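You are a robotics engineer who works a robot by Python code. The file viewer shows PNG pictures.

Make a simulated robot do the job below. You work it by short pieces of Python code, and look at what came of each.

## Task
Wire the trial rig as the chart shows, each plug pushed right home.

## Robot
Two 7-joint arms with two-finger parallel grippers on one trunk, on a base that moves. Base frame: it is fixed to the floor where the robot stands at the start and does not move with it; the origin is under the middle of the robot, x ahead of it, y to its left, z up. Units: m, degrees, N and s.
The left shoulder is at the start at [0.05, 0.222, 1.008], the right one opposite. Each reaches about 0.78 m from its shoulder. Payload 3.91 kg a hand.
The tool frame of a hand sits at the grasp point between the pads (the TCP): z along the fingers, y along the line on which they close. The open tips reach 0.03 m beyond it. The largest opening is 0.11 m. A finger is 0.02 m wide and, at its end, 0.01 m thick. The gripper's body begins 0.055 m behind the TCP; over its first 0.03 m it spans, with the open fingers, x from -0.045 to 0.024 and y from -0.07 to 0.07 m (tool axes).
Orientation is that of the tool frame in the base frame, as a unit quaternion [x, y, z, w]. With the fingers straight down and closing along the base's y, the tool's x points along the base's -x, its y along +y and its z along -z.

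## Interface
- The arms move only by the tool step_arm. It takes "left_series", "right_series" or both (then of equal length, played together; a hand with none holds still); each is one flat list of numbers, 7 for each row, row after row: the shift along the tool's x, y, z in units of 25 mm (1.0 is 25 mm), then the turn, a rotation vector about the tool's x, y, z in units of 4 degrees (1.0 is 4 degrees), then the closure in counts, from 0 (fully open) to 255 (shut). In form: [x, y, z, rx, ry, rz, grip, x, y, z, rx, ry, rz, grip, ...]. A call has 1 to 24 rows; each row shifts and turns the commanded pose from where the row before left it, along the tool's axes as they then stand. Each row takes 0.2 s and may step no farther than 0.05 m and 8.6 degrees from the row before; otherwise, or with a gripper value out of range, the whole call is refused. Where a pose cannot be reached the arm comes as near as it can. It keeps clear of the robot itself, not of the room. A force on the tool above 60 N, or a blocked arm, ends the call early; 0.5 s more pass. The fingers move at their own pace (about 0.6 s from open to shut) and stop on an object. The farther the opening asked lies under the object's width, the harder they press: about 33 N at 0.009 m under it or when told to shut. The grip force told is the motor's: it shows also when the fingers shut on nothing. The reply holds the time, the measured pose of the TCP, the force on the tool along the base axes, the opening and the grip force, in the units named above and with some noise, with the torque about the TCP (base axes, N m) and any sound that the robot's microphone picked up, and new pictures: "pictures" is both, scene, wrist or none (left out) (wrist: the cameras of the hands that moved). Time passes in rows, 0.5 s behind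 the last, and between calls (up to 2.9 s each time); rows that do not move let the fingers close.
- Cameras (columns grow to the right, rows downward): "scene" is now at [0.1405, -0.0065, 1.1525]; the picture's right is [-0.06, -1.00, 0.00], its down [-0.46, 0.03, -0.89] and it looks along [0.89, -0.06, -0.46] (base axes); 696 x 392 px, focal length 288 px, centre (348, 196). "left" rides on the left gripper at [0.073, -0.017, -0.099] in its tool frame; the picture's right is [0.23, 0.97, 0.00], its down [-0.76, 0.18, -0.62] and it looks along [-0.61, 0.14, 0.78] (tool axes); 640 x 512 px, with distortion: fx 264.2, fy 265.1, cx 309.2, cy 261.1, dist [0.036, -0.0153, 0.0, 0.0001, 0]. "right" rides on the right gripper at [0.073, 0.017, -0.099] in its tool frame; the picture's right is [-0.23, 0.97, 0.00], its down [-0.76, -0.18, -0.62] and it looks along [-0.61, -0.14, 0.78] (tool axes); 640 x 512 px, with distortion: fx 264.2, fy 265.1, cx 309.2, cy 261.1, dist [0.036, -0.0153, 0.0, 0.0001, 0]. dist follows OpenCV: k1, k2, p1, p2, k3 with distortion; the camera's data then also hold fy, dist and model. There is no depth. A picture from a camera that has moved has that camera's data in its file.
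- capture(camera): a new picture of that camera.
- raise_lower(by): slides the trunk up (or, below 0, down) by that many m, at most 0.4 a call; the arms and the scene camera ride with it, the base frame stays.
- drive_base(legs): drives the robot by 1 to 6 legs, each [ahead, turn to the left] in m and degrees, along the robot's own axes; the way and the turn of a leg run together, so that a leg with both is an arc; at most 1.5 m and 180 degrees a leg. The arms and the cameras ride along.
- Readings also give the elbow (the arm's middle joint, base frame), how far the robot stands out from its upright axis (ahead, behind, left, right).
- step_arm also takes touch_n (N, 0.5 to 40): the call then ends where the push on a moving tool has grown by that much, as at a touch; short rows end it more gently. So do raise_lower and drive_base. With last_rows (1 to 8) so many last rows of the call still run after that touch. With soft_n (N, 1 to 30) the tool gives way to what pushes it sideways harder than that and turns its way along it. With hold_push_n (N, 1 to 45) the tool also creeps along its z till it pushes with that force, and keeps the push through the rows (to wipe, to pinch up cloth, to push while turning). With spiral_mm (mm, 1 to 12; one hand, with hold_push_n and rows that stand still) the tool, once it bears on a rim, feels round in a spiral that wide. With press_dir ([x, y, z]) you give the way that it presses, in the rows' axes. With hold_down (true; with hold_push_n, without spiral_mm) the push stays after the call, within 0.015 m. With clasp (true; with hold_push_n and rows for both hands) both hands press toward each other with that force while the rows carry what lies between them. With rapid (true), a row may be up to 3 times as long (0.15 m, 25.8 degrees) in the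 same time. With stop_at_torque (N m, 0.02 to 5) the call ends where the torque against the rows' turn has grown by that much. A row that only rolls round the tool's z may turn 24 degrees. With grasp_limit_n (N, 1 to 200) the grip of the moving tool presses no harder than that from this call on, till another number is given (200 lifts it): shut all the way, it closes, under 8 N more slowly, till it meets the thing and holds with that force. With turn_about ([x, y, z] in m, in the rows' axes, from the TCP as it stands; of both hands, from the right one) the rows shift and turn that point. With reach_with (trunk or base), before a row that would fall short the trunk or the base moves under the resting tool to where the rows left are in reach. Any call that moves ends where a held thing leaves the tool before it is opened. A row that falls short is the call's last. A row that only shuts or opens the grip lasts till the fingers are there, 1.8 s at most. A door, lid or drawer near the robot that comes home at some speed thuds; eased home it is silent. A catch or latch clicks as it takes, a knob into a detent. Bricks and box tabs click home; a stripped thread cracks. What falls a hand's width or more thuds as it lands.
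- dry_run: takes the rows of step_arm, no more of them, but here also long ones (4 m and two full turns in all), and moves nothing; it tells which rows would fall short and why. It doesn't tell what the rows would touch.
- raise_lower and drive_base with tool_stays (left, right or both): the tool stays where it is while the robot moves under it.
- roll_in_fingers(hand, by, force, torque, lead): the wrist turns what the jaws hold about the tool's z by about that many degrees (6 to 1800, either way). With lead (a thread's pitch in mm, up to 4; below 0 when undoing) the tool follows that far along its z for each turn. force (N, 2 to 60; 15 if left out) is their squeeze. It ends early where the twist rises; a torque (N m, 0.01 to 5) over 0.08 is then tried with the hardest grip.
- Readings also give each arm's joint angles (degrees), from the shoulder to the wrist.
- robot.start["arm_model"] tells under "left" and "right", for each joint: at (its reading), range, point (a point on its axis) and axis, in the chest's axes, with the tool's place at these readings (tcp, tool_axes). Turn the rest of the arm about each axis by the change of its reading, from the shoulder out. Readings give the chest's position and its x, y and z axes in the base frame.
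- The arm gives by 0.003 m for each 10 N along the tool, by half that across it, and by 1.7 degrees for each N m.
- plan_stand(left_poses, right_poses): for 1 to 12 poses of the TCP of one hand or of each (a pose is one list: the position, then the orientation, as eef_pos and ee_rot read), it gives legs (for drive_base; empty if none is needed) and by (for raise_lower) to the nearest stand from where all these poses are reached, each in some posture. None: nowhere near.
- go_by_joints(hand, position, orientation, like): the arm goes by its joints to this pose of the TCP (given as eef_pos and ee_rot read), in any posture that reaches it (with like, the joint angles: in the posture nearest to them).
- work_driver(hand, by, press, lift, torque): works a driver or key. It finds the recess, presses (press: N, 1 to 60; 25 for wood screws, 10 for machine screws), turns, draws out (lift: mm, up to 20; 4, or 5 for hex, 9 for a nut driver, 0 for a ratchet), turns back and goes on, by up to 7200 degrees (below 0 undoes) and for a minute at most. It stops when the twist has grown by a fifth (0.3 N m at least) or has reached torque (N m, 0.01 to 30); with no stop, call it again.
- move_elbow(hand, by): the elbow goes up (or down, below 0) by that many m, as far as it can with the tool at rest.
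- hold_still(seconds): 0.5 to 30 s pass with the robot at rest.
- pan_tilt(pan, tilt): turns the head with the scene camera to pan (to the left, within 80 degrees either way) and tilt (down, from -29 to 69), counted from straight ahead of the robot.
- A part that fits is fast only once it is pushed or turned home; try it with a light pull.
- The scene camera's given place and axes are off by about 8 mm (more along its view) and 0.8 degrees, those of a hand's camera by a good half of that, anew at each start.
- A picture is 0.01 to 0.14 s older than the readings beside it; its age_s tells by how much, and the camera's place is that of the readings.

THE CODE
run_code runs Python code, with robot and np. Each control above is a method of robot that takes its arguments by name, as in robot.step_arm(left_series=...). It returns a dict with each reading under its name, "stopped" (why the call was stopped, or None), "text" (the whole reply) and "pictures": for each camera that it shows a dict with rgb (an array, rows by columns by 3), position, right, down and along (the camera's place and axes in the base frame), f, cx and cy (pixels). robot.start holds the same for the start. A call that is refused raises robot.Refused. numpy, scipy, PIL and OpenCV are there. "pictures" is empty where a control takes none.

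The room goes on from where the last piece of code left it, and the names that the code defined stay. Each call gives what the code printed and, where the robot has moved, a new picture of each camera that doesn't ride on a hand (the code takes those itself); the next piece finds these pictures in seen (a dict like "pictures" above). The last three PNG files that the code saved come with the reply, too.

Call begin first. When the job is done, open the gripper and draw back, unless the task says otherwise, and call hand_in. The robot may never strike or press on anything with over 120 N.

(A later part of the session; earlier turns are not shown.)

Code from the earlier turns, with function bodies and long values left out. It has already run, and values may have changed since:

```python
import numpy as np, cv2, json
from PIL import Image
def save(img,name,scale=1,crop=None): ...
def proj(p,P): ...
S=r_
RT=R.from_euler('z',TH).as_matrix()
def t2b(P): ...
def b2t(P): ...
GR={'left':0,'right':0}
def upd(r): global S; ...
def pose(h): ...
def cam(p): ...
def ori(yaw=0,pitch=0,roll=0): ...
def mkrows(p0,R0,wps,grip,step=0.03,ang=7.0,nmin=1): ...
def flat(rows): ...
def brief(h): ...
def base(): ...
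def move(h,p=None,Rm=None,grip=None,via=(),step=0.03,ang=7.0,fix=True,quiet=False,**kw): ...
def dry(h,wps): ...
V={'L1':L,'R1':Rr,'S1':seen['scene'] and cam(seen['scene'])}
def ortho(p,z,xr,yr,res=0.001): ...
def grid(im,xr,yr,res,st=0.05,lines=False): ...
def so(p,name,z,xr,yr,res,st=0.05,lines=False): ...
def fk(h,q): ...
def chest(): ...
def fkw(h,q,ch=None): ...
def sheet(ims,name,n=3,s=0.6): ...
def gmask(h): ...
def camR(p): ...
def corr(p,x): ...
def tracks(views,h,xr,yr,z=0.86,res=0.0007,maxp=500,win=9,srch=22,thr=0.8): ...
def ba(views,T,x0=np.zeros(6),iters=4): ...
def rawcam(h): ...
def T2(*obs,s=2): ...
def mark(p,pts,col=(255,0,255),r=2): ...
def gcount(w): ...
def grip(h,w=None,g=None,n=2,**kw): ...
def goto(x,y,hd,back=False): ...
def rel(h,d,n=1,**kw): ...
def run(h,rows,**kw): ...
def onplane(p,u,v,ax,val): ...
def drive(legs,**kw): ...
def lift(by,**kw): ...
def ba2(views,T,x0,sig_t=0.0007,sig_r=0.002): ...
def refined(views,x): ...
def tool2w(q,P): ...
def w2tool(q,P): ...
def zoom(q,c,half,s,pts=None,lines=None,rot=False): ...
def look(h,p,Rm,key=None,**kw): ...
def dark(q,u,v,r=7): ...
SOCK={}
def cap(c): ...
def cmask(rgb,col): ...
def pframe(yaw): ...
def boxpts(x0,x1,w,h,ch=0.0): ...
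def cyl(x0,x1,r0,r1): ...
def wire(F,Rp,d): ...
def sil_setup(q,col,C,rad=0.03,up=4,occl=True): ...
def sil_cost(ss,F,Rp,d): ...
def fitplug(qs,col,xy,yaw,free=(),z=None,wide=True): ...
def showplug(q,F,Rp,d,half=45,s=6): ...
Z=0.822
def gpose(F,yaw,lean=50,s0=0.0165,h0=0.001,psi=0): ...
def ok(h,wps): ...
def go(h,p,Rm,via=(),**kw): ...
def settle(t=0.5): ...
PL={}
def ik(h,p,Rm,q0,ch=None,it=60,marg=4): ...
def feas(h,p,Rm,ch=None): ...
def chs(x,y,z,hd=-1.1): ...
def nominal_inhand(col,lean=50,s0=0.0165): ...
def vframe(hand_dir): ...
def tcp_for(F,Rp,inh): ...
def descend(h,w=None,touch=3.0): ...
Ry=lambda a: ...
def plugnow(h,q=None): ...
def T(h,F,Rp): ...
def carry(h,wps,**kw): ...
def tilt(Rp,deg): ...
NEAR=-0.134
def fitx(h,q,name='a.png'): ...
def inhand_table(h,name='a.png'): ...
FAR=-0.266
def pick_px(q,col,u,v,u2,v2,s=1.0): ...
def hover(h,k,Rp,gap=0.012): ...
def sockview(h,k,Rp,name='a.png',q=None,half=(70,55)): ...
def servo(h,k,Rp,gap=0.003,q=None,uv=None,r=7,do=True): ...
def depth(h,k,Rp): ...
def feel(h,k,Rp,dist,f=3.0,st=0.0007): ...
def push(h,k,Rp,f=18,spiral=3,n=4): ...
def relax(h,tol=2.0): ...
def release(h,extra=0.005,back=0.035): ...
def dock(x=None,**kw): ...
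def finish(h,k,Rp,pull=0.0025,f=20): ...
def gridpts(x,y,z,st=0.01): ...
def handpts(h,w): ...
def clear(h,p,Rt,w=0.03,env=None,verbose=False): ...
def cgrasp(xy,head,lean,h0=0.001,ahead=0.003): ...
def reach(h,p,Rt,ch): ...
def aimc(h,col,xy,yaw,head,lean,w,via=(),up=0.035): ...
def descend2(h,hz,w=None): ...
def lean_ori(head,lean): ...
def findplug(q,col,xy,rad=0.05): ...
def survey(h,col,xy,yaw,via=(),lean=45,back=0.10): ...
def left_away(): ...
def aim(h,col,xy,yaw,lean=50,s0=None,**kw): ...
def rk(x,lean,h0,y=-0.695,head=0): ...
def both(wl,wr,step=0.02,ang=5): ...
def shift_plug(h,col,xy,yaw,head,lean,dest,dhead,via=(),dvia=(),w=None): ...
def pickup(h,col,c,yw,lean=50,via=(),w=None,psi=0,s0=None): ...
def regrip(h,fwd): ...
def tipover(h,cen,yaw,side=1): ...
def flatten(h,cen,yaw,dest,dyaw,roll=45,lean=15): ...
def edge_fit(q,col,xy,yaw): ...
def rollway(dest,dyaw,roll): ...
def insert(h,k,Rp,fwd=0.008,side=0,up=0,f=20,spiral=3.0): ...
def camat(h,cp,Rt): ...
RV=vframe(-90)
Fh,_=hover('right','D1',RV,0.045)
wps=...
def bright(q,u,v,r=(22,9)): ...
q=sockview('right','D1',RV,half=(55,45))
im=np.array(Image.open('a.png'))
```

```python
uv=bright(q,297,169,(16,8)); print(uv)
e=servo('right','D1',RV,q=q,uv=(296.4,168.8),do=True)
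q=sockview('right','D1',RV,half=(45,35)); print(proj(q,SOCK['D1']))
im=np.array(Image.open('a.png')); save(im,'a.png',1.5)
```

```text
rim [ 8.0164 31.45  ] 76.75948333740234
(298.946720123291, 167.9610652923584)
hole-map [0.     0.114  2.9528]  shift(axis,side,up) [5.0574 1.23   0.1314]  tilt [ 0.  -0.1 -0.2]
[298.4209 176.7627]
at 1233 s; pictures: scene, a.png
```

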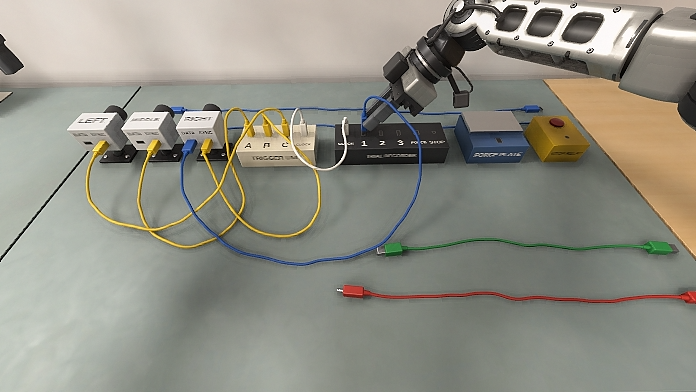

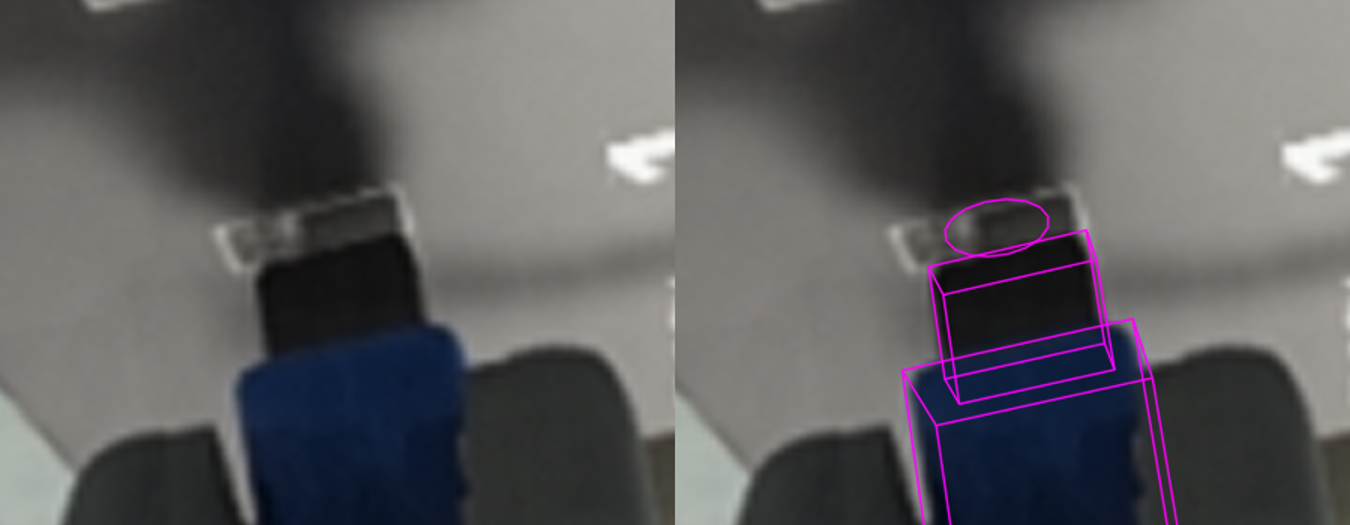

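```python
e=servo('right','D1',RV,q=q,uv=(297.5,176.8),do=False)
print(insert('right','D1',RV,fwd=0.001,side=float(e@RV[:,1]),up=float(e@RV[:,2])*0.5))
```

```text
hole-map [0.     0.4998 0.1886]  shift(axis,side,up) [ 0.8865  1.5129 -1.2544]  tilt [ 0.1 -0.  -0.2]
tip rel socket [-4.3 -1.  -1.3] force [ 0.2 -0.1  0.1] M [ 0.04 -0.02 -0.01] open 0.0158
  !! stopped in row 8 (right hand): the force on the tool changed by as much as was asked; the commanded pose now lies on the row's line, as far along as the tool got []
tip rel socket [ 0.5  0.6 -0.4] force [-0.7 -2.5  1.4] M [-0.06 -0.06 -0.1 ] open 0.0158
on the rim: search
  !! stopped in row 4 (right hand): it sank and bears again, or is held from two sides; the commanded pose is now the measured one ['the right tool went since the first touch: [0.0006, -0.0029, -0.0083]', 'heard: snap']
stopped in row 4 (right hand): it sank and bears again, or is held from two sides; the commanded pose is now the measured one
tip rel socket [8.2 2.3 0.4] force [-8.4 -2.   2. ] M [-0.04 -0.01 -0.16] open 0.0158
tip rel socket [8.2 2.3 0.4] force [-1.9 -2.8  0.5] M [ 0.   -0.01 -0.18] open 0.0158
(True, np.float64(0.008183525785673718))
at 1242 s; pictures: scene, a.png
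```

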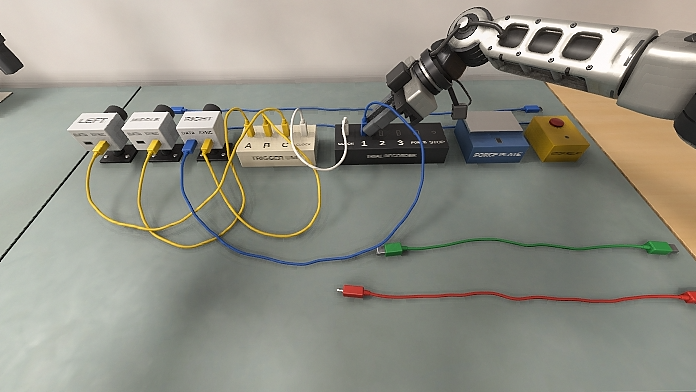

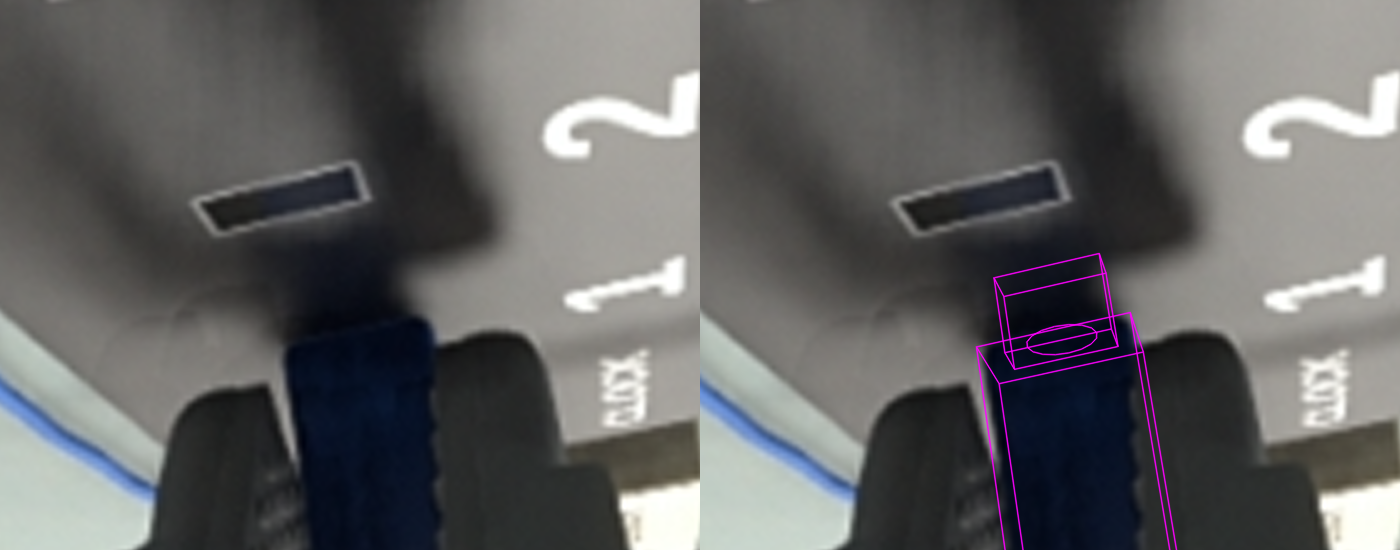

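```python
q=finish('right','D1',RV); save(zoom(q,proj(q,SOCK['D1']+[0,0,0.015]),(90,60),6,rot=True),'a.png')
```

```text
tip rel socket [8.2 2.3 0.4] force [-1.9 -2.8  0.5] M [ 0.   -0.01 -0.18] open 0.0158
pull: tip rel socket [8.2 2.3 0.4] force [ 2.  -2.2  0. ] M [-0.08 -0.05 -0.13] open 0.0158
tip rel socket [8.3 2.6 0.2] force [-15.4  -6.4   4.4] M [-0.17  0.22 -0.3 ] open 0.0158
press: tip rel socket [8.3 2.6 0.2] force [-19.3  -7.1   5.5] M [-0.17  0.25 -0.27] open 0.0158
relaxed [-1.9  2.2  6. ]
open 0.022 [ 0.1 -0.1  0.1]
at 1254 s; pictures: scene, a.png
```

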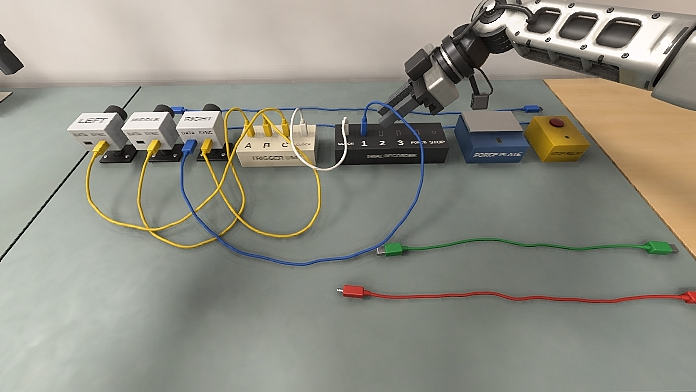

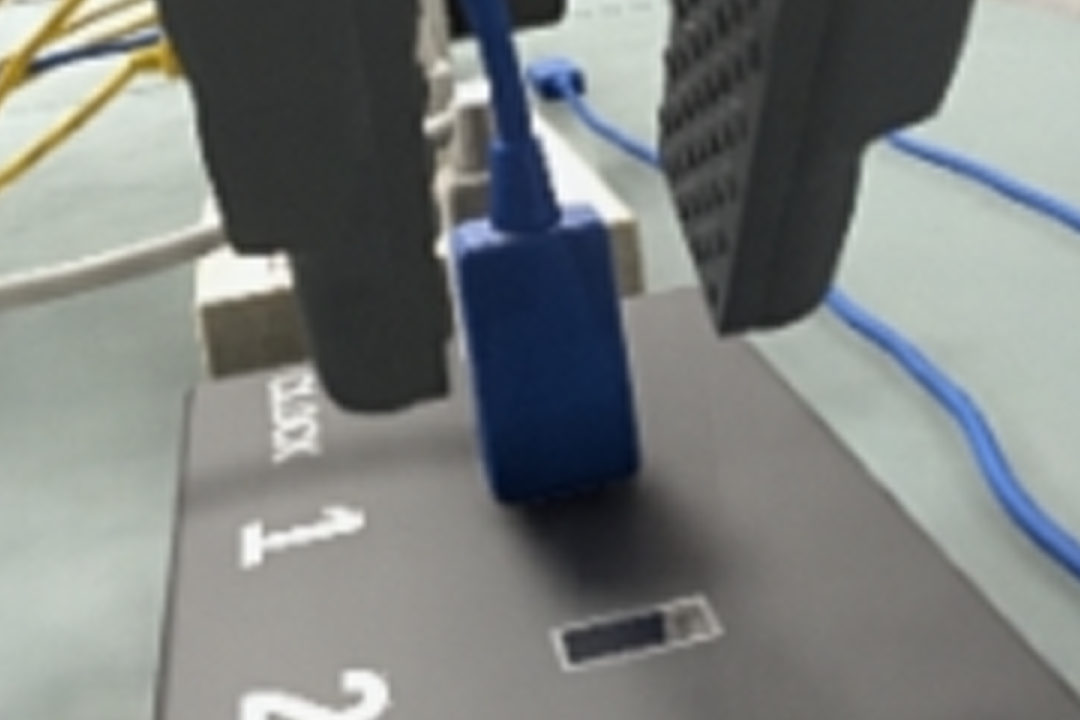

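```python
h='right'; p_,R_=pose(h); go(h,p_+[0,-0.05,0.06],R_,fix=False,quiet=True,step=0.02); GR[h]=0
p,Rt=camat(h,[0.42,-0.80,1.17],lean_ori(0,35)); print(clear(h,p,Rt,0.11))
go(h,p,Rt,fix=False); settle(); q=cap(h); V['rear1']=q
so(q,'a.png',Z+0.003,(0.36,0.70),(-1.06,-0.42),0.0005)
```

```text
(0.1451, 'finger', 'plate')
right p=[ 0.4159 -0.7814  1.0478] z=[ 0.5754 -0.004  -0.8179] y=[ 0.0029 -1.      0.007 ] F=[-0.1436 -0.1392  0.1   ] open=0.1096 gf=0.1 q=[114.1, 54.2, -104.8, 98.1, -99.9, 67.2, 45.2] elb=[ 0.0768 -0.9563  1.1827]
at 1259 s; pictures: scene, a.png
```

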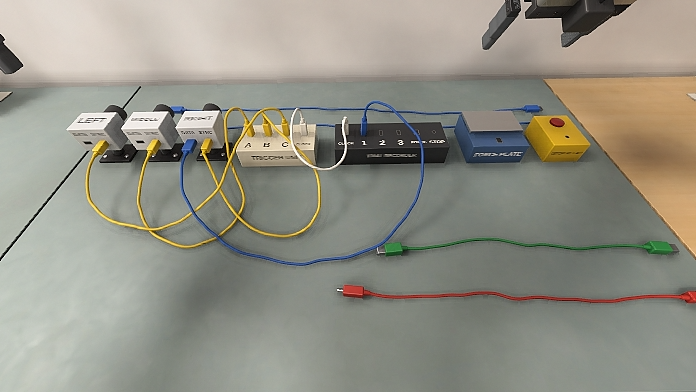

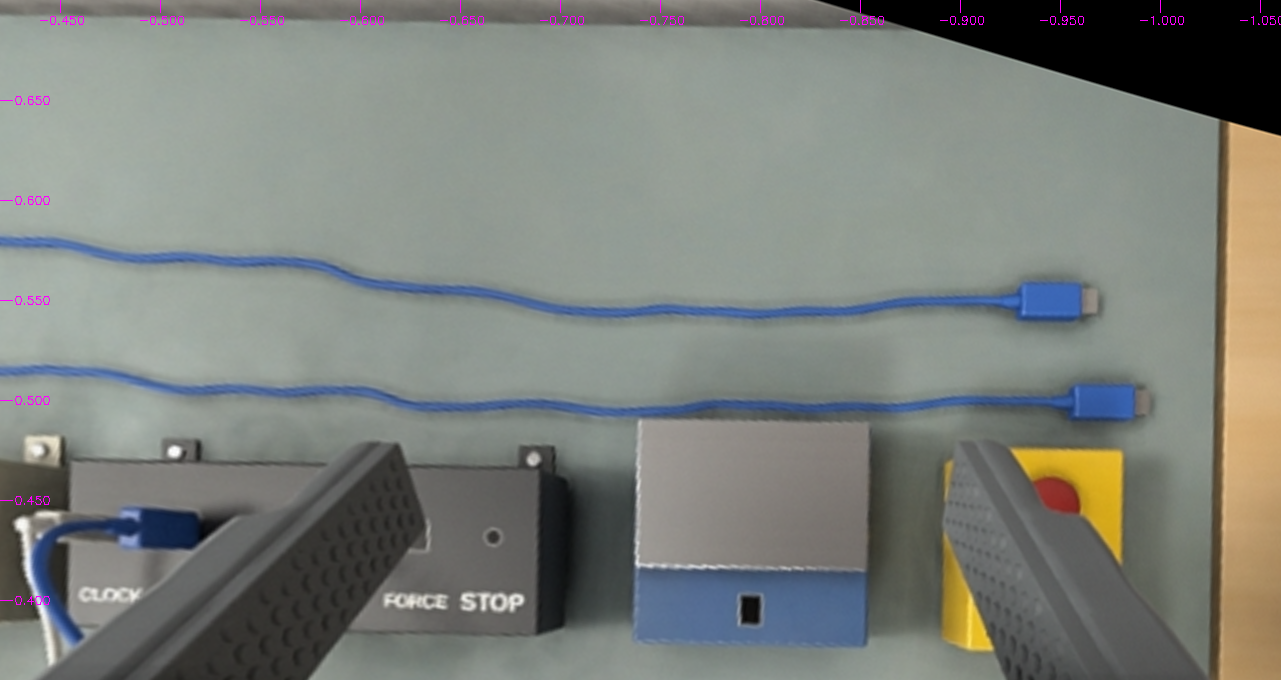

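```python
c0,Rc0=chest(); print(c0,Rc0.round(3),base())
def chat(x,y,hd,z):
    return np.array([x,y,z])+ (c0-np.r_[base()[0],c0[2]]), pframe(hd)@pframe(-base()[1])@Rc0
import time; t0=time.time()
for name,xy in (('B2',(0.5495,-0.944)),('B1',(0.499,-0.971))):
  for by,hd in ((-0.5,-1.3),(-0.68,-1.3),(-0.68,8)):
    ch=chat(NEAR,by,hd,1.0); res=[]
    for head in (-70,-60,-50,-45,45,50,60,70):
        for lean in (15,22,30,38):
            p,Rt=cgrasp(xy,head,lean); cl=clear('right',p,Rt,0.034); rc=reach('right',p,Rt,ch)
            if cl[0]>0.004 and rc<0.60:
                q=feas('right',p,Rt,ch); res.append((head,lean,cl,round(rc,3),q is not None))
    print(name,by,hd,[r for r in res if r[-1]])
print(time.time()-t0)
```

```text
[-0.137  -0.4988  1.1095] [[ 1.     0.025  0.   ]
 [-0.025  1.     0.   ]
 [ 0.     0.     1.   ]] (array([-0.1354, -0.4993]), np.float64(-1.3999999999999986), 1.1095)
B2 -0.5 -1.3 []
B2 -0.68 -1.3 [(-45, 22, (0.011, 'body', 'button'), np.float64(0.587), True), (45, 30, (0.0059, 'body', 'button'), np.float64(0.578), True), (50, 30, (0.0117, 'body', 'button'), np.float64(0.586), True)]
B2 -0.68 8 [(-70, 22, (0.0128, 'body', 'button'), np.float64(0.58), True), (-70, 30, (0.0095, 'body', 'button'), np.float64(0.571), True), (-60, 15, (0.0181, 'body', 'button'), np.float64(0.581), True), (-60, 22, (0.0102, 'body', 'button'), np.float64(0.568), True), (-50, 15, (0.0183, 'body', 'button'), np.float64(0.574), True), (-50, 22, (0.0102, 'body', 'button'), np.float64(0.557), True), (-45, 15, (0.021, 'body', 'button'), np.float64(0.571), True), (-45, 22, (0.011, 'body', 'button'), np.float64(0.552), True), (45, 15, (0.0179, 'body', 'button'), np.float64(0.577), True), (45, 22, (0.0104, 'body', 'button'), np.float64(0.562), True), (45, 30, (0.0059, 'body',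 'button'), np.float64(0.546), True), (50, 15, (0.0183, 'body', 'button'), np.float64(0.581), True), (50, 22, (0.0146, 'body', 'button'), np.float64(0.567), True), (50, 30, (0.0117, 'body', 'button'), np.float64(0.554), True), (60, 22, (0.0228, 'body', 'relay'), np.float64(0.58), True), (60, 30, (0.0178, 'body', 'relay'), np.float64(0.571), True), (60, 38, (0.0143, 'body', 'relay'), np.float64(0.564), True), (70, 38, (0.0245, 'body', 'relay'), np.float64(0.587), True)]
B1 -0.5 -1.3 [(-50, 22, (0.0061, 'finger', 'relay'), np.float64(0.574), True), (-45, 22, (0.0075, 'finger', 'relay'), np.float64(0.571), True)]
B1 -0.68 -1.3 [(-70, 15, (0.0047, 'finger', 'relay'), np.float64(0.574), True), (-60, 15, (0.0089, 'finger', 'relay'), np.float64(0.566), True), (-50, 15, (0.0121, 'finger', 'relay'), np.float64(0.56), True), (-50, 22, (0.0061, 'finger', 'relay'), np.float64(0.542), True), (-45, 15, (0.0134, 'finger', 'relay'), np.float64(0.557), True), (-45, 22, (0.0075, 'finger', 'relay'), np.float64(0.537), True)]
B1 -0.68 8 [(-70, 15, (0.0047, 'finger', 'relay'), np.float64(0.539), True), (-60, 15, (0.0089, 'finger', 'relay'), np.float64(0.532), True), (-50, 15, (0.0121, 'finger', 'relay'), np.float64(0.525), True), (-50, 22, (0.0061, 'finger', 'relay'), np.float64(0.507), True), (-45, 15, (0.0134, 'finger', 'relay'), np.float64(0.522), True), (-45, 22, (0.0075, 'finger', 'relay'), np.float64(0.502), True)]
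3.7525205612182617
at 1259 s; pictures: none, as the robot has not moved
```

```python
lift(1.0-base()[2],tool_stays='both')
h='right'; xy=np.array([0.499,-0.971])
p,Rt=cgrasp(xy,-47,20); print(clear(h,p,Rt,0.04,verbose=True)); 
print(dry(h,[(p+[-0.02,0.02,0.12],Rt),(p+[0,0,0.05],Rt),(p,Rt)]))
```

```text
chest z 1.0356 [-0.1354 -0.4993] ['left hand out of reach, approached as far as the arm can: row 1']
[(0.0092, 'finger', 'relay'), (0.0124, 'body', 'button'), (0.0244, 'body', 'relay')]
every row is in reach
at 1261 s; pictures: scene
```

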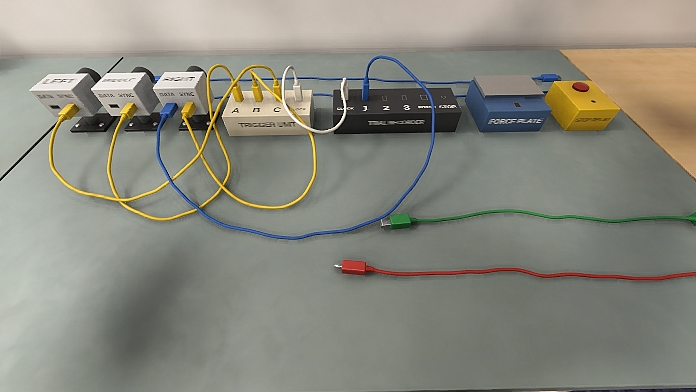

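```python
print(brief('left'))
lift(1.0-base()[2],tool_stays='right'); print(brief('left'))
q=aimc(h,'blue',xy,-90,-47,20,0.040,via=[(p+[-0.02,0.02,0.12],Rt)],up=0.055)
```

```text
left p=[ 0.3299 -0.0616  1.0809] z=[-0.0008 -0.0018 -1.    ] y=[-0.0026  1.     -0.0018] F=[ 0.5701  0.2739 -0.1   ] open=0.1098 gf=0.0 q=[128.4, 55.9, -104.7, 62.8, -79.0, 115.2, -171.8] elb=[ 0.0726 -0.0452  1.1453]
chest z 0.9997 [-0.1354 -0.4993] []
left p=[ 0.3301 -0.0632  1.046 ] z=[-0.0008 -0.0018 -1.    ] y=[-0.0026  1.     -0.0018] F=[ 0.4827 -0.7855  0.6   ] open=0.1098 gf=0.2 q=[129.1, 55.7, -105.9, 62.8, -78.4, 114.9, -171.9] elb=[ 0.0703 -0.0476  1.1076]
right p=[ 0.4847 -0.9536  0.9071] z=[ 0.2352 -0.2516 -0.9388] y=[-0.7346 -0.6785 -0.0022] F=[ 0.2066 -0.3568  0.4   ] open=0.04 gf=0.0 q=[103.8, 34.3, -105.3, 35.4, -91.8, 80.9, 46.5] elb=[ 0.1545 -0.8801  1.0557]
centre [ 0.4983 -0.9692] -91.4
at 1266 s; pictures: scene, a.png
```

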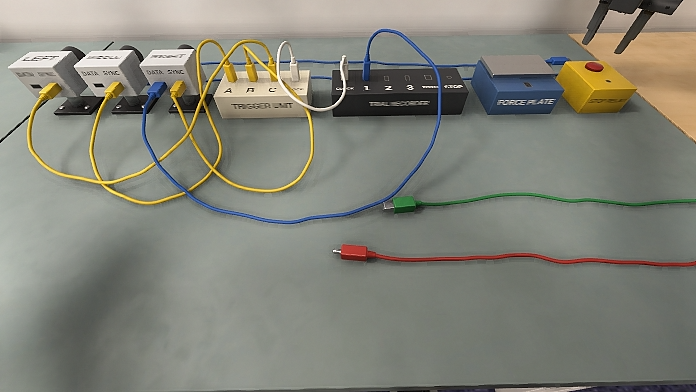

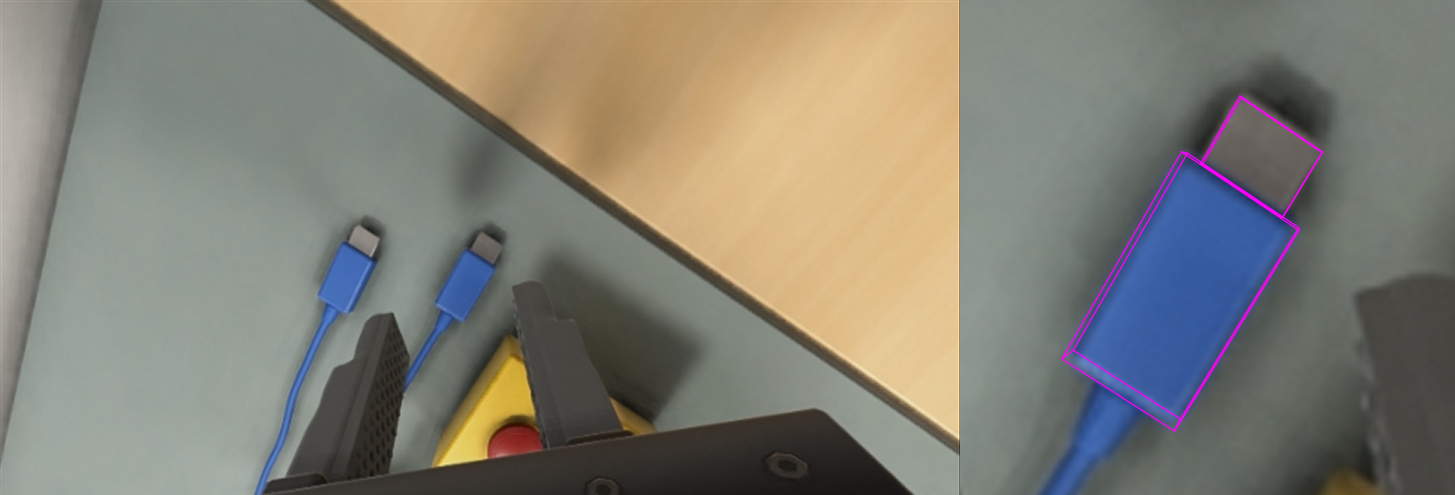

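```python
PL[h]['F']=PL[h]['F']+np.array([0.001,-0.002,0])
p,Rt=gpose(PL[h]['F'],-47,20,PL[h]['s0'],0.0,0); print(clear(h,p+[0,0,0.0015],Rt,0.04,verbose=True),clear(h,p+[0,0,0.0015],Rt,0.016))
r=move(h,p+[0,0,0.05],Rt,step=0.006,touch_n=3,quiet=True)
r=move(h,p+[0,0,0.02],Rt,step=0.004,touch_n=3,quiet=True)
if not r['stopped']: r=move(h,p+[0,0,0.0015],Rt,step=0.002,touch_n=3,quiet=True)
settle(); print('at',(pose(h)[0]-p)*1000,np.array(S[h+'_mean force'])@RT)
q=cap(h); save(q,'a.png',2,(0,60,640,400))
```

```text
[(0.0071, 'finger', 'relay'), (0.0129, 'body', 'button'), (0.0249, 'body', 'relay')] (0.0063, 'finger', 'relay')
at [-1.3909  0.8005  0.6589] [ 0.0076  0.0352 -0.03  ]
at 1274 s; pictures: scene, a.png
```

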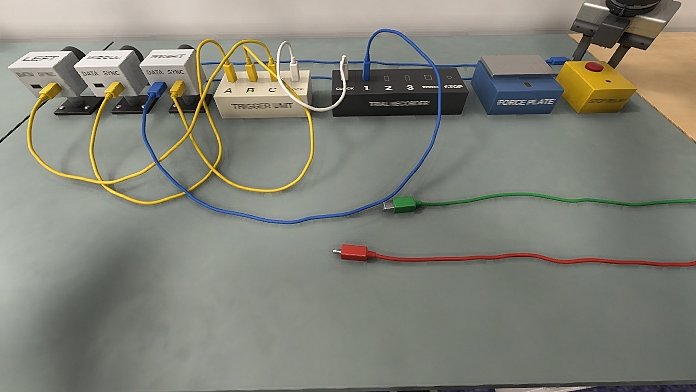

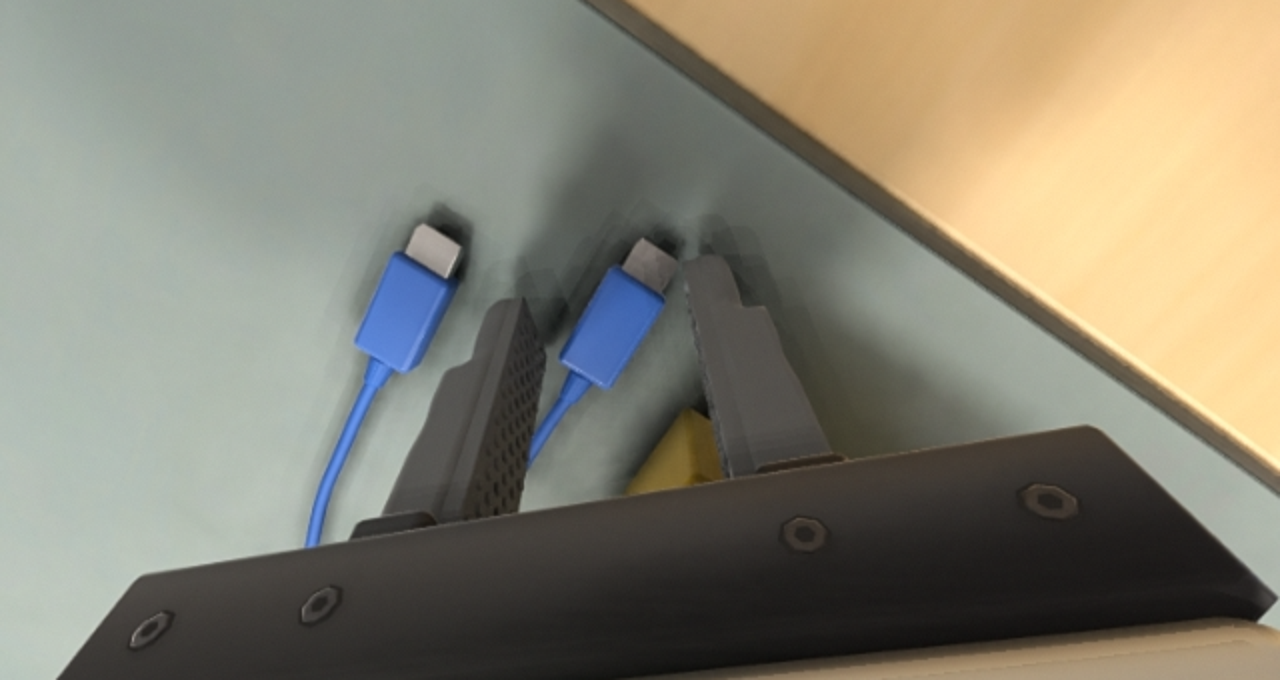

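```python
grip(h,0.026,n=2); grip(h,0.0,n=4); settle(); print(brief(h)); q0=cap(h)
rel(h,[0,0,0.06],n=10); settle(); q=cap(h); print(brief(h))
save(np.hstack([zoom(x,(305,210),(80,70),4) for x in (q0,q)]),'a.png')
```

```text
right p=[ 0.4932 -0.9651  0.8537] z=[ 0.2298 -0.241  -0.9429] y=[-0.729  -0.6845 -0.0027] F=[0. 0. 0.] open=0.0158 gf=31.6 q=[97.0, 31.7, -104.2, 27.5, -90.7, 75.8, 42.1] elb=[ 0.1627 -0.8686  1.0288]
right p=[ 0.4931 -0.9656  0.9143] z=[ 0.2298 -0.241  -0.9429] y=[-0.729  -0.6845 -0.0027] F=[ 0.0629 -0.496   0.2   ] open=0.0158 gf=32.1 q=[102.0, 27.2, -103.5, 18.6, -90.5, 81.8, 36.3] elb=[ 0.1753 -0.8482  1.051 ]
at 1284 s; pictures: scene, a.png
```

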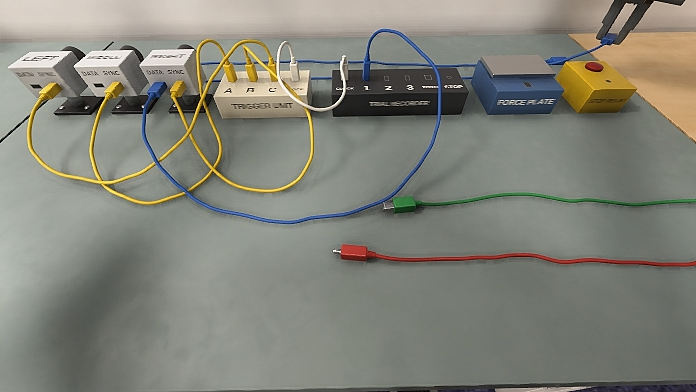

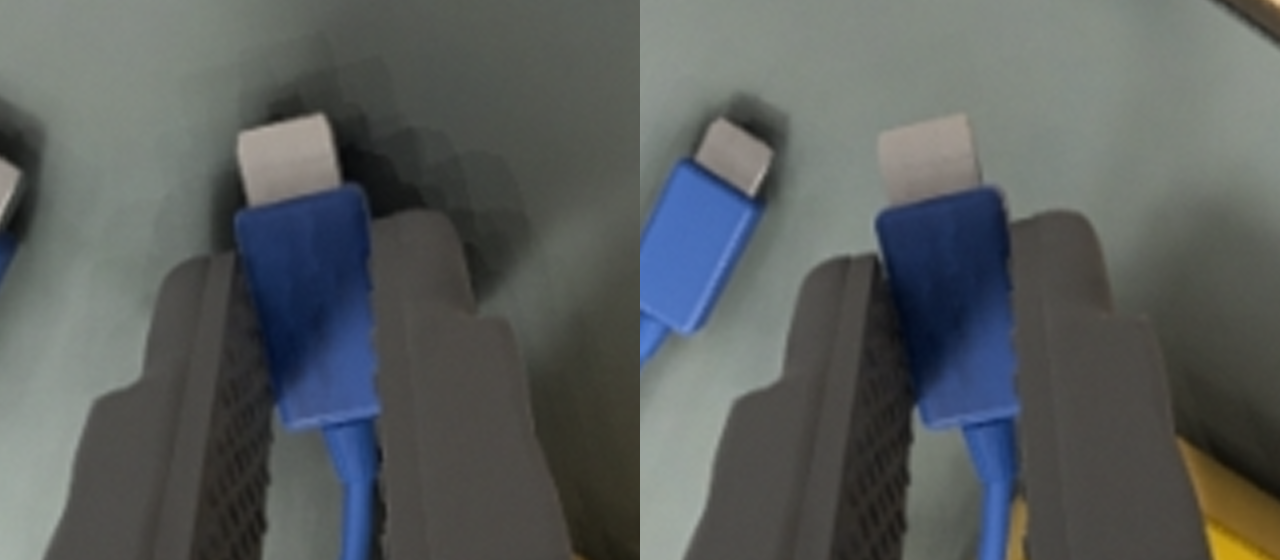

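```python
p,Rt=q0['tcp']; Rp=pframe(-47); F0=np.r_[0.4983,-0.9692,Z+0.005]+Rp[:,0]*0.0135
PL[h]['inh']=(Rt.T@(F0-p),Rt.T@Rp); print(PL[h]['inh'][0])
def up(hd,a): return tilt(pframe(hd),-a)
carry(h,[(np.array([0.505,-0.97,0.96]),up(-55,20)),(np.array([0.505,-0.95,1.04]),up(-55,42))],step=0.012,ang=4)
lift(0.12); 
carry(h,[(np.array([0.505,-0.92,1.22]),up(-45,62))],step=0.012,ang=4)
lift(1.23-base()[2]); print(plugnow(h)[0])
r=upd(robot.pan_tilt(pan=0,tilt=35))
```

```text
[ 0.0084 -0.0007  0.0325]
right p=[ 0.4863 -0.9225  1.0497] z=[ 0.5067 -0.7187 -0.4762] y=[-0.8181 -0.5751 -0.0026] F=[-0.4982 -0.2043  0.1   ] open=0.0158 gf=32.3 q=[122.6, 36.1, -120.2, 68.6, -123.7, 81.2, 84.0] elb=[ 0.1203 -0.8898  1.1253]
chest z 1.1176 [-0.1354 -0.4993] []
right p=[ 0.4814 -0.8954  1.2166] z=[ 0.703  -0.6958 -0.1468] y=[-0.7029 -0.7113  0.0055] F=[-0.5049 -0.6285 -0.9   ] open=0.0158 gf=32.1 q=[129.1, 39.7, -125.9, 84.5, -142.5, 77.0, 92.5] elb=[ 0.0971 -0.9073  1.2602]
chest z 1.2294 [-0.1354 -0.4993] []
[ 0.5056 -0.92    1.3328]
at 1294 s; pictures: scene
```

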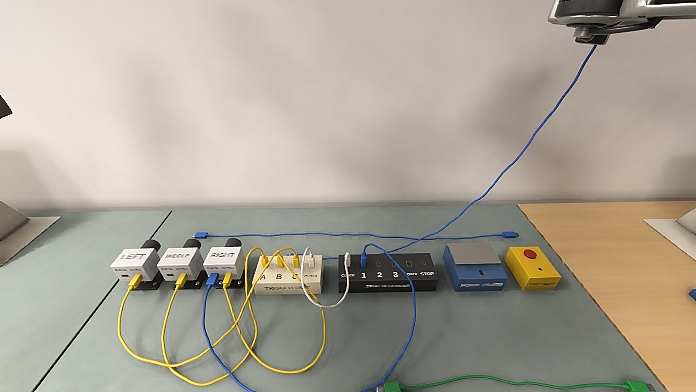

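```python
wps=[(np.array([0.50,-0.90,1.44]),up(-35,72)),(np.array([0.49,-0.88,1.53]),up(-25,80))]
carry(h,wps,step=0.01,ang=4)
settle(); r=robot.capture(camera='scene'); qs=cam(r['pictures']['scene']); save(qs,'a.png',2.5,(200,0,696,330))
```

```text
right p=[ 0.4601 -0.8671  1.5182] z=[ 0.8925 -0.419   0.1669] y=[-0.4244 -0.9055 -0.0038] F=[ 0.9965  0.4087 -0.6   ] open=0.0158 gf=32.1 q=[142.8, 43.8, -120.0, 82.9, -147.6, 55.9, 79.5] elb=[ 0.0496 -0.9191  1.4044]
at 1299 s; pictures: scene, a.png
```

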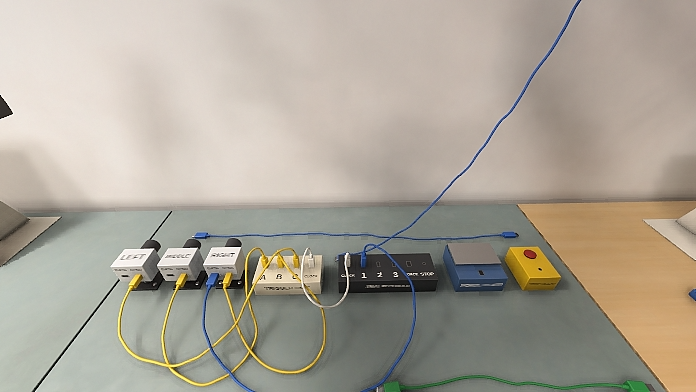

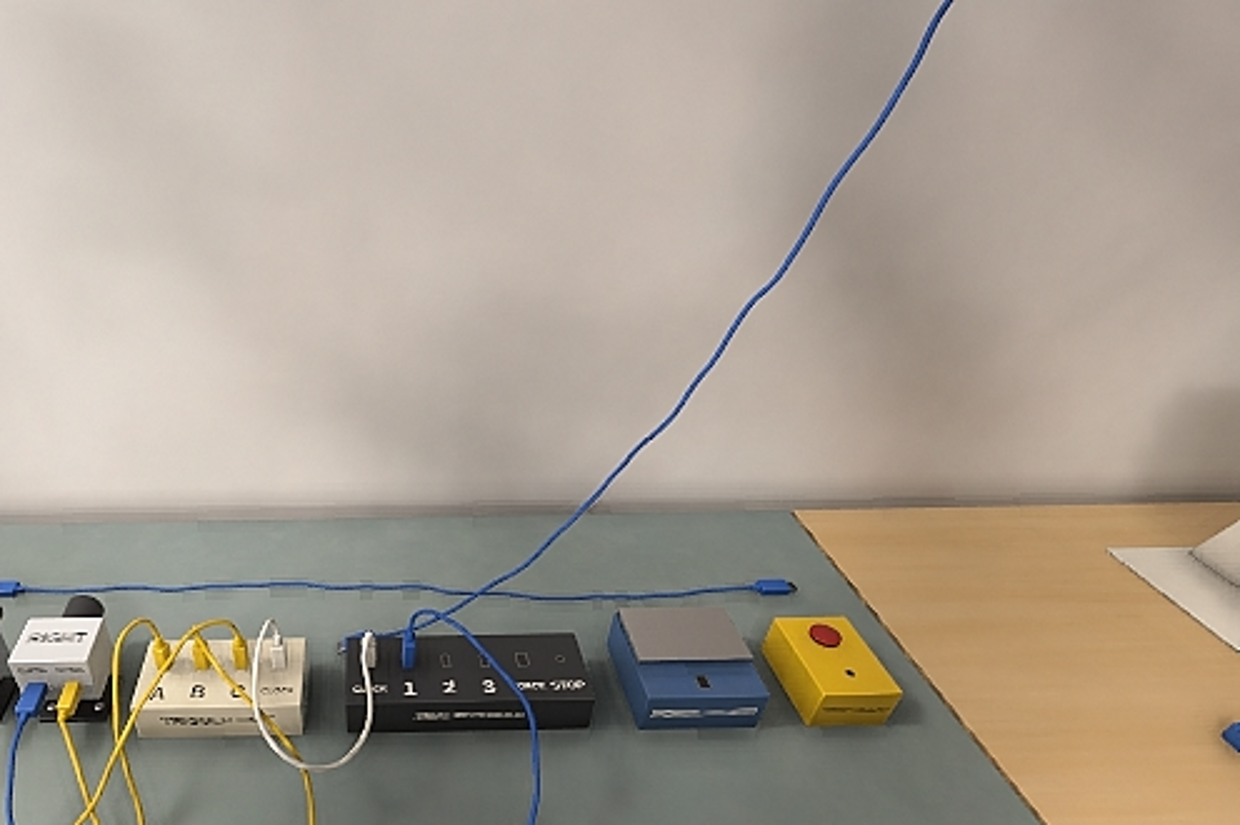

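```python
wps=[(np.array([0.50,-0.87,1.58]),up(-20,85)),(np.array([0.495,-0.85,1.625]),up(-15,88))]
carry(h,wps,step=0.006,ang=3,touch_n=4)
settle(); print(np.array(S[h+'_mean force'])@RT); r=robot.capture(camera='scene'); qs=cam(r['pictures']['scene']); save(qs,'a.png',4,(290,150,560,310))
```

```text
right p=[ 0.4696 -0.8426  1.6065] z=[ 0.9232 -0.2472  0.2944] y=[-0.2604 -0.9655  0.0058] F=[ 0.0629 -0.496  -0.6   ] open=0.0158 gf=32.3 q=[144.6, 37.9, -117.6, 68.0, -142.6, 38.6, 73.0] elb=[ 0.0553 -0.8943  1.4249]
[ 0.2999 -0.2664 -0.04  ]
at 1303 s; pictures: scene, a.png
```

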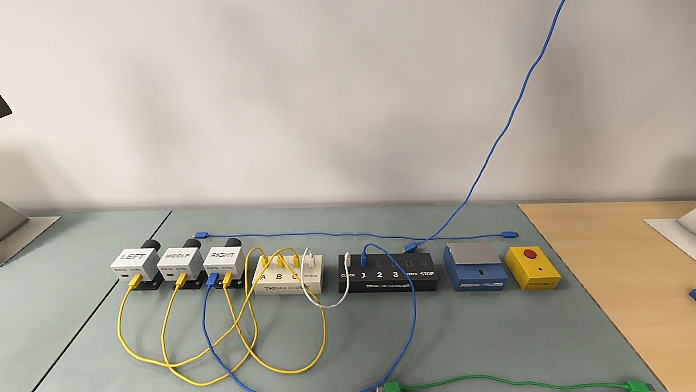

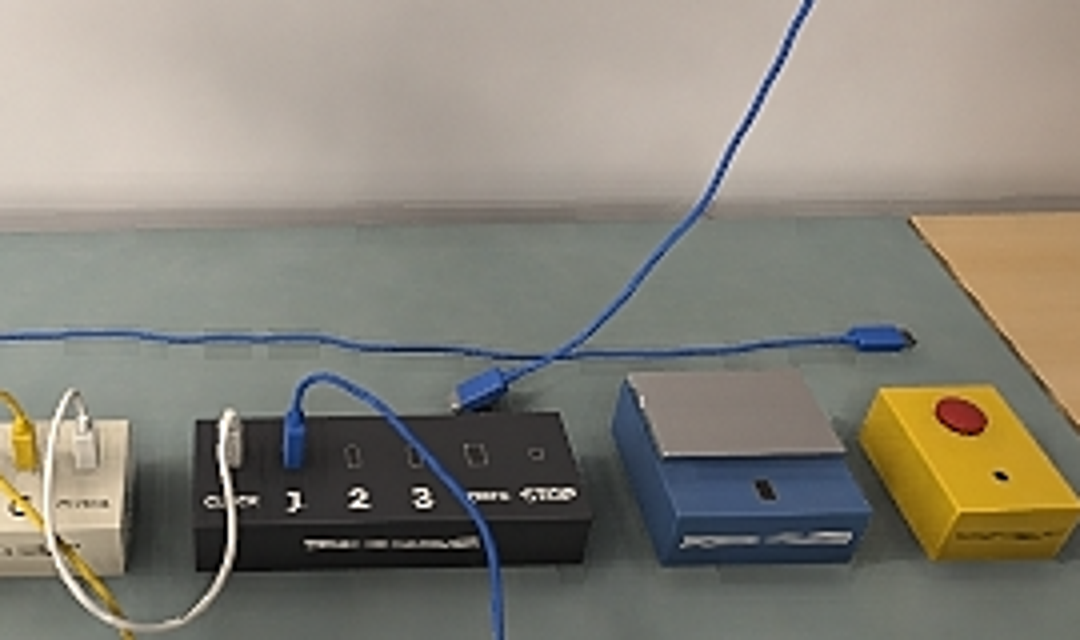

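```python
wps=[(np.array([0.49,-0.76,1.66]),up(-8,88)),(np.array([0.48,-0.72,1.69]),up(-5,88)),(np.array([0.44,-0.715,1.745]),up(-5,88))]
print(dry(h,[T(h,*w) for w in wps+[(np.array([0.3,-0.70,1.80]),up(-5,88)),(np.array([0.2,-0.55,1.80]),up(0,88)),(np.array([0.14,-0.3,1.72]),up(20,88))]]))
carry(h,wps,step=0.006,ang=3)
ims=[]
for i in range(4):
    r=robot.capture(camera='scene'); ims.append(r['pictures']['scene']['rgb'][130:310,300:540]); robot.hold_still(seconds=0.5)
sheet(ims,'a.png',2,2.5)
```

```text
right hand would fall short: row 6 (row 6: the arm would meet the robot's body; short by 0.065 m and 5.0 degrees; no clear posture reaches the last pose from here; with reach_with the robot looks for a place from which the rows are in reach)
right p=[ 0.4103 -0.7132  1.7267] z=[ 0.9507 -0.0794  0.2998] y=[-0.0834 -0.9965  0.0005] F=[ 0.1214 -1.2749 -1.    ] open=0.0158 gf=32.3 q=[151.8, 20.2, -109.0, 50.5, -114.1, 40.9, 49.5] elb=[ 0.0479 -0.809   1.4776]
at 1314 s; pictures: scene, a.png
```

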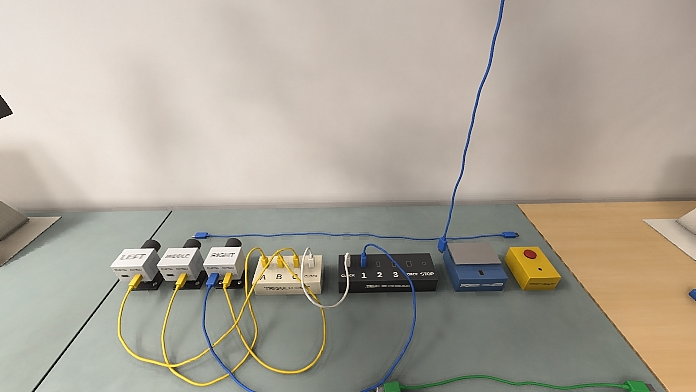

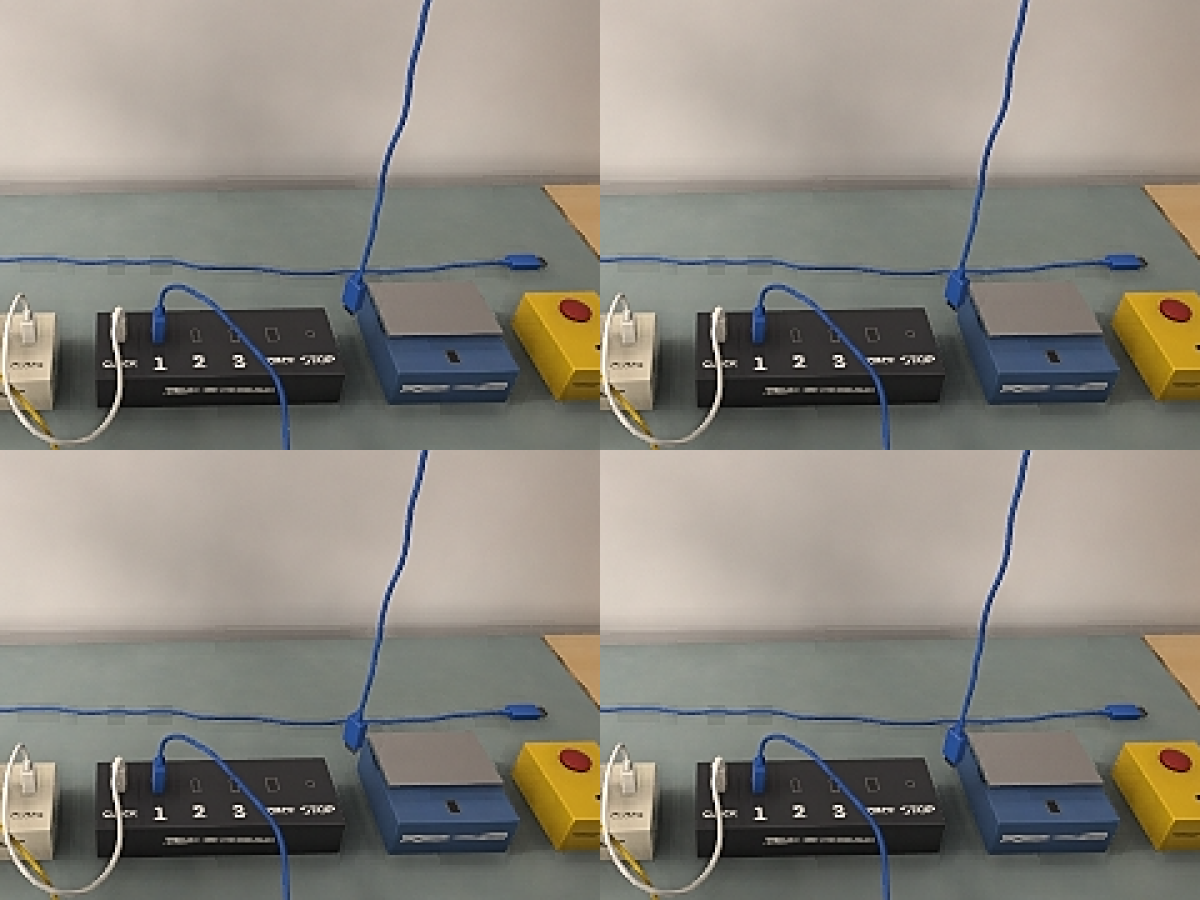

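```python
carry(h,[(np.array([0.40,-0.715,1.775]),up(-5,88)),(np.array([0.28,-0.70,1.79]),up(0,88))],step=0.007,ang=3)
dock(FAR,tool_stays='right'); print(base(), plugnow(h)[0])
for y,hd in ((-0.40,20),(-0.35,25),(-0.30,30),(-0.25,35),(-0.30,45)):
    print(y,hd,dry(h,[T(h,*w) for w in [(np.array([0.14,-0.6,1.78]),up(5,88)),(np.array([0.125,y,1.76]),up(hd,88)),(np.array([0.125,y,1.67]),up(hd,88))]])[:140])
r=upd(robot.pan_tilt(pan=0,tilt=45))
```

```text
right p=[ 0.2519 -0.7005  1.7707] z=[0.9535 0.009  0.3012] y=[ 0.0061 -0.9999  0.0103] F=[ 0.074  0.211 -0.7  ] open=0.0158 gf=32.4 q=[156.7, 29.6, -81.2, 66.2, -117.1, 64.3, 39.4] elb=[ 0.009  -0.8559  1.4798]
base [-0.2677 -0.4915] -1.1 1.2295 dt 3.1 []
(array([-0.2677, -0.4915]), np.float64(-1.1000000000000014), 1.2295) [ 0.283  -0.7     1.7901]
-0.4 20 right hand would fall short: row 3 (row 3: the arm would meet the robot's body; short by 0.03 m and 0.0 degrees; the last pose is in reach w
-0.35 25 right hand would fall short: row 2, 3 (row 2: the arm would meet the robot's body; short by 0.008 m and 1.0 degrees; no clear posture reache
-0.3 30 right hand would fall short: row 2, 3 (row 2: the arm would meet the robot's body; short by 0.053 m and 4.0 degrees; no clear posture reache
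-0.25 35 right hand would fall short: row 2, 3 (row 2: the arm would meet the robot's body; short by 0.097 m and 8.0 degrees; no clear posture reache
-0.3 45 every row is in reach
at 1325 s; pictures: scene
```

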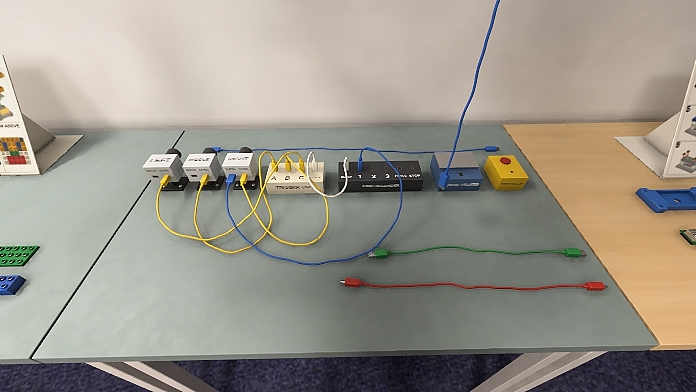

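```python
W1=[(np.array([0.15,-0.62,1.78]),up(10,88)),(np.array([0.125,-0.45,1.77]),up(35,88)),(np.array([0.115,-0.28,1.73]),up(52,88))]
W2=[(np.array([0.115,-0.28,1.672]),up(52,88)),(np.array([0.13,-0.42,1.625]),up(38,86)),(np.array([0.17,-0.56,1.545]),up(12,82)),(np.array([0.21,-0.70,1.425]),up(-20,70)),(np.array([0.23,-0.84,1.29]),up(-50,52))]
print(dry(h,[T(h,*w) for w in W1+W2]))
```

```text
right hand would fall short: row 6, 7, 8 (row 6: the arm would meet the robot's body; short by 0.136 m and 23.0 degrees; another posture of the arm reaches the last pose; with reach_with the robot looks for a place from which the rows are in reach)
at 1325 s; pictures: scene
```

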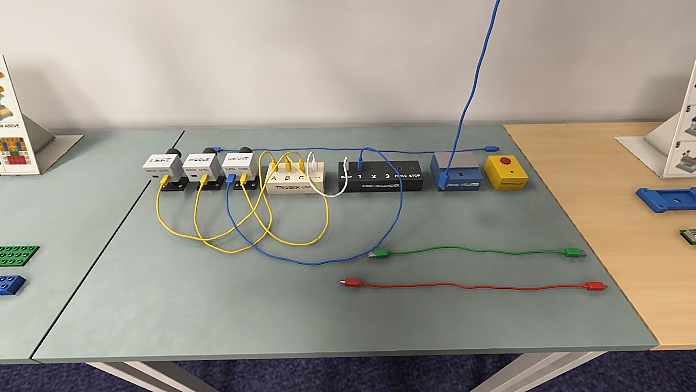

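```python
for name,W2 in {'a':[(np.array([0.115,-0.28,1.672]),up(52,88)),(np.array([0.17,-0.41,1.625]),up(45,86)),(np.array([0.24,-0.54,1.545]),up(30,82)),(np.array([0.29,-0.68,1.425]),up(0,70)),(np.array([0.29,-0.83,1.29]),up(-40,52))],
 'b':[(np.array([0.115,-0.28,1.672]),up(52,88)),(np.array([0.15,-0.42,1.625]),up(50,86)),(np.array([0.19,-0.56,1.545]),up(40,82)),(np.array([0.24,-0.70,1.425]),up(15,70)),(np.array([0.26,-0.84,1.29]),up(-30,52))]}.items():
    print(name,dry(h,[T(h,*w) for w in W1+W2])); V['W2'+name]=W2
```

```text
a every row is in reach
b every row is in reach
at 1325 s; pictures: scene
```

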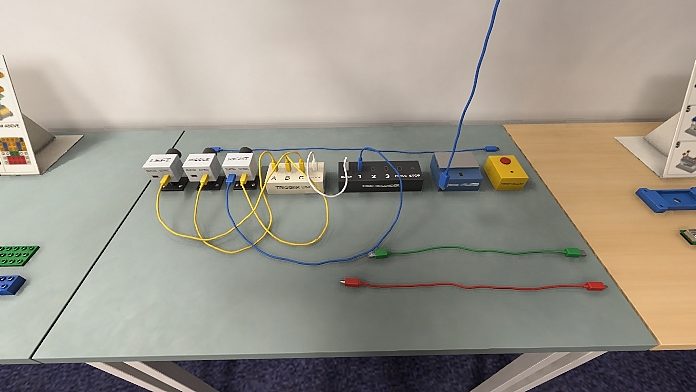

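```python
W2=V['W2b']
carry(h,W1,step=0.009,ang=3)
ims=[]
for i in range(4):
    r=robot.capture(camera='scene'); ims.append(r['pictures']['scene']['rgb'][170:350,120:360]); robot.hold_still(seconds=0.5)
sheet(ims,'a.png',2,2.5)
```

```text
right p=[ 0.0989 -0.3014  1.7127] z=[0.5871 0.7526 0.2982] y=[ 0.7885 -0.615  -0.0001] F=[ 0.5567 -0.5745 -0.1   ] open=0.0158 gf=31.9 q=[144.4, -7.8, -68.0, 50.8, -110.1, 33.8, 48.8] elb=[-0.0562 -0.6635  1.4715]
at 1340 s; pictures: scene, a.png
```

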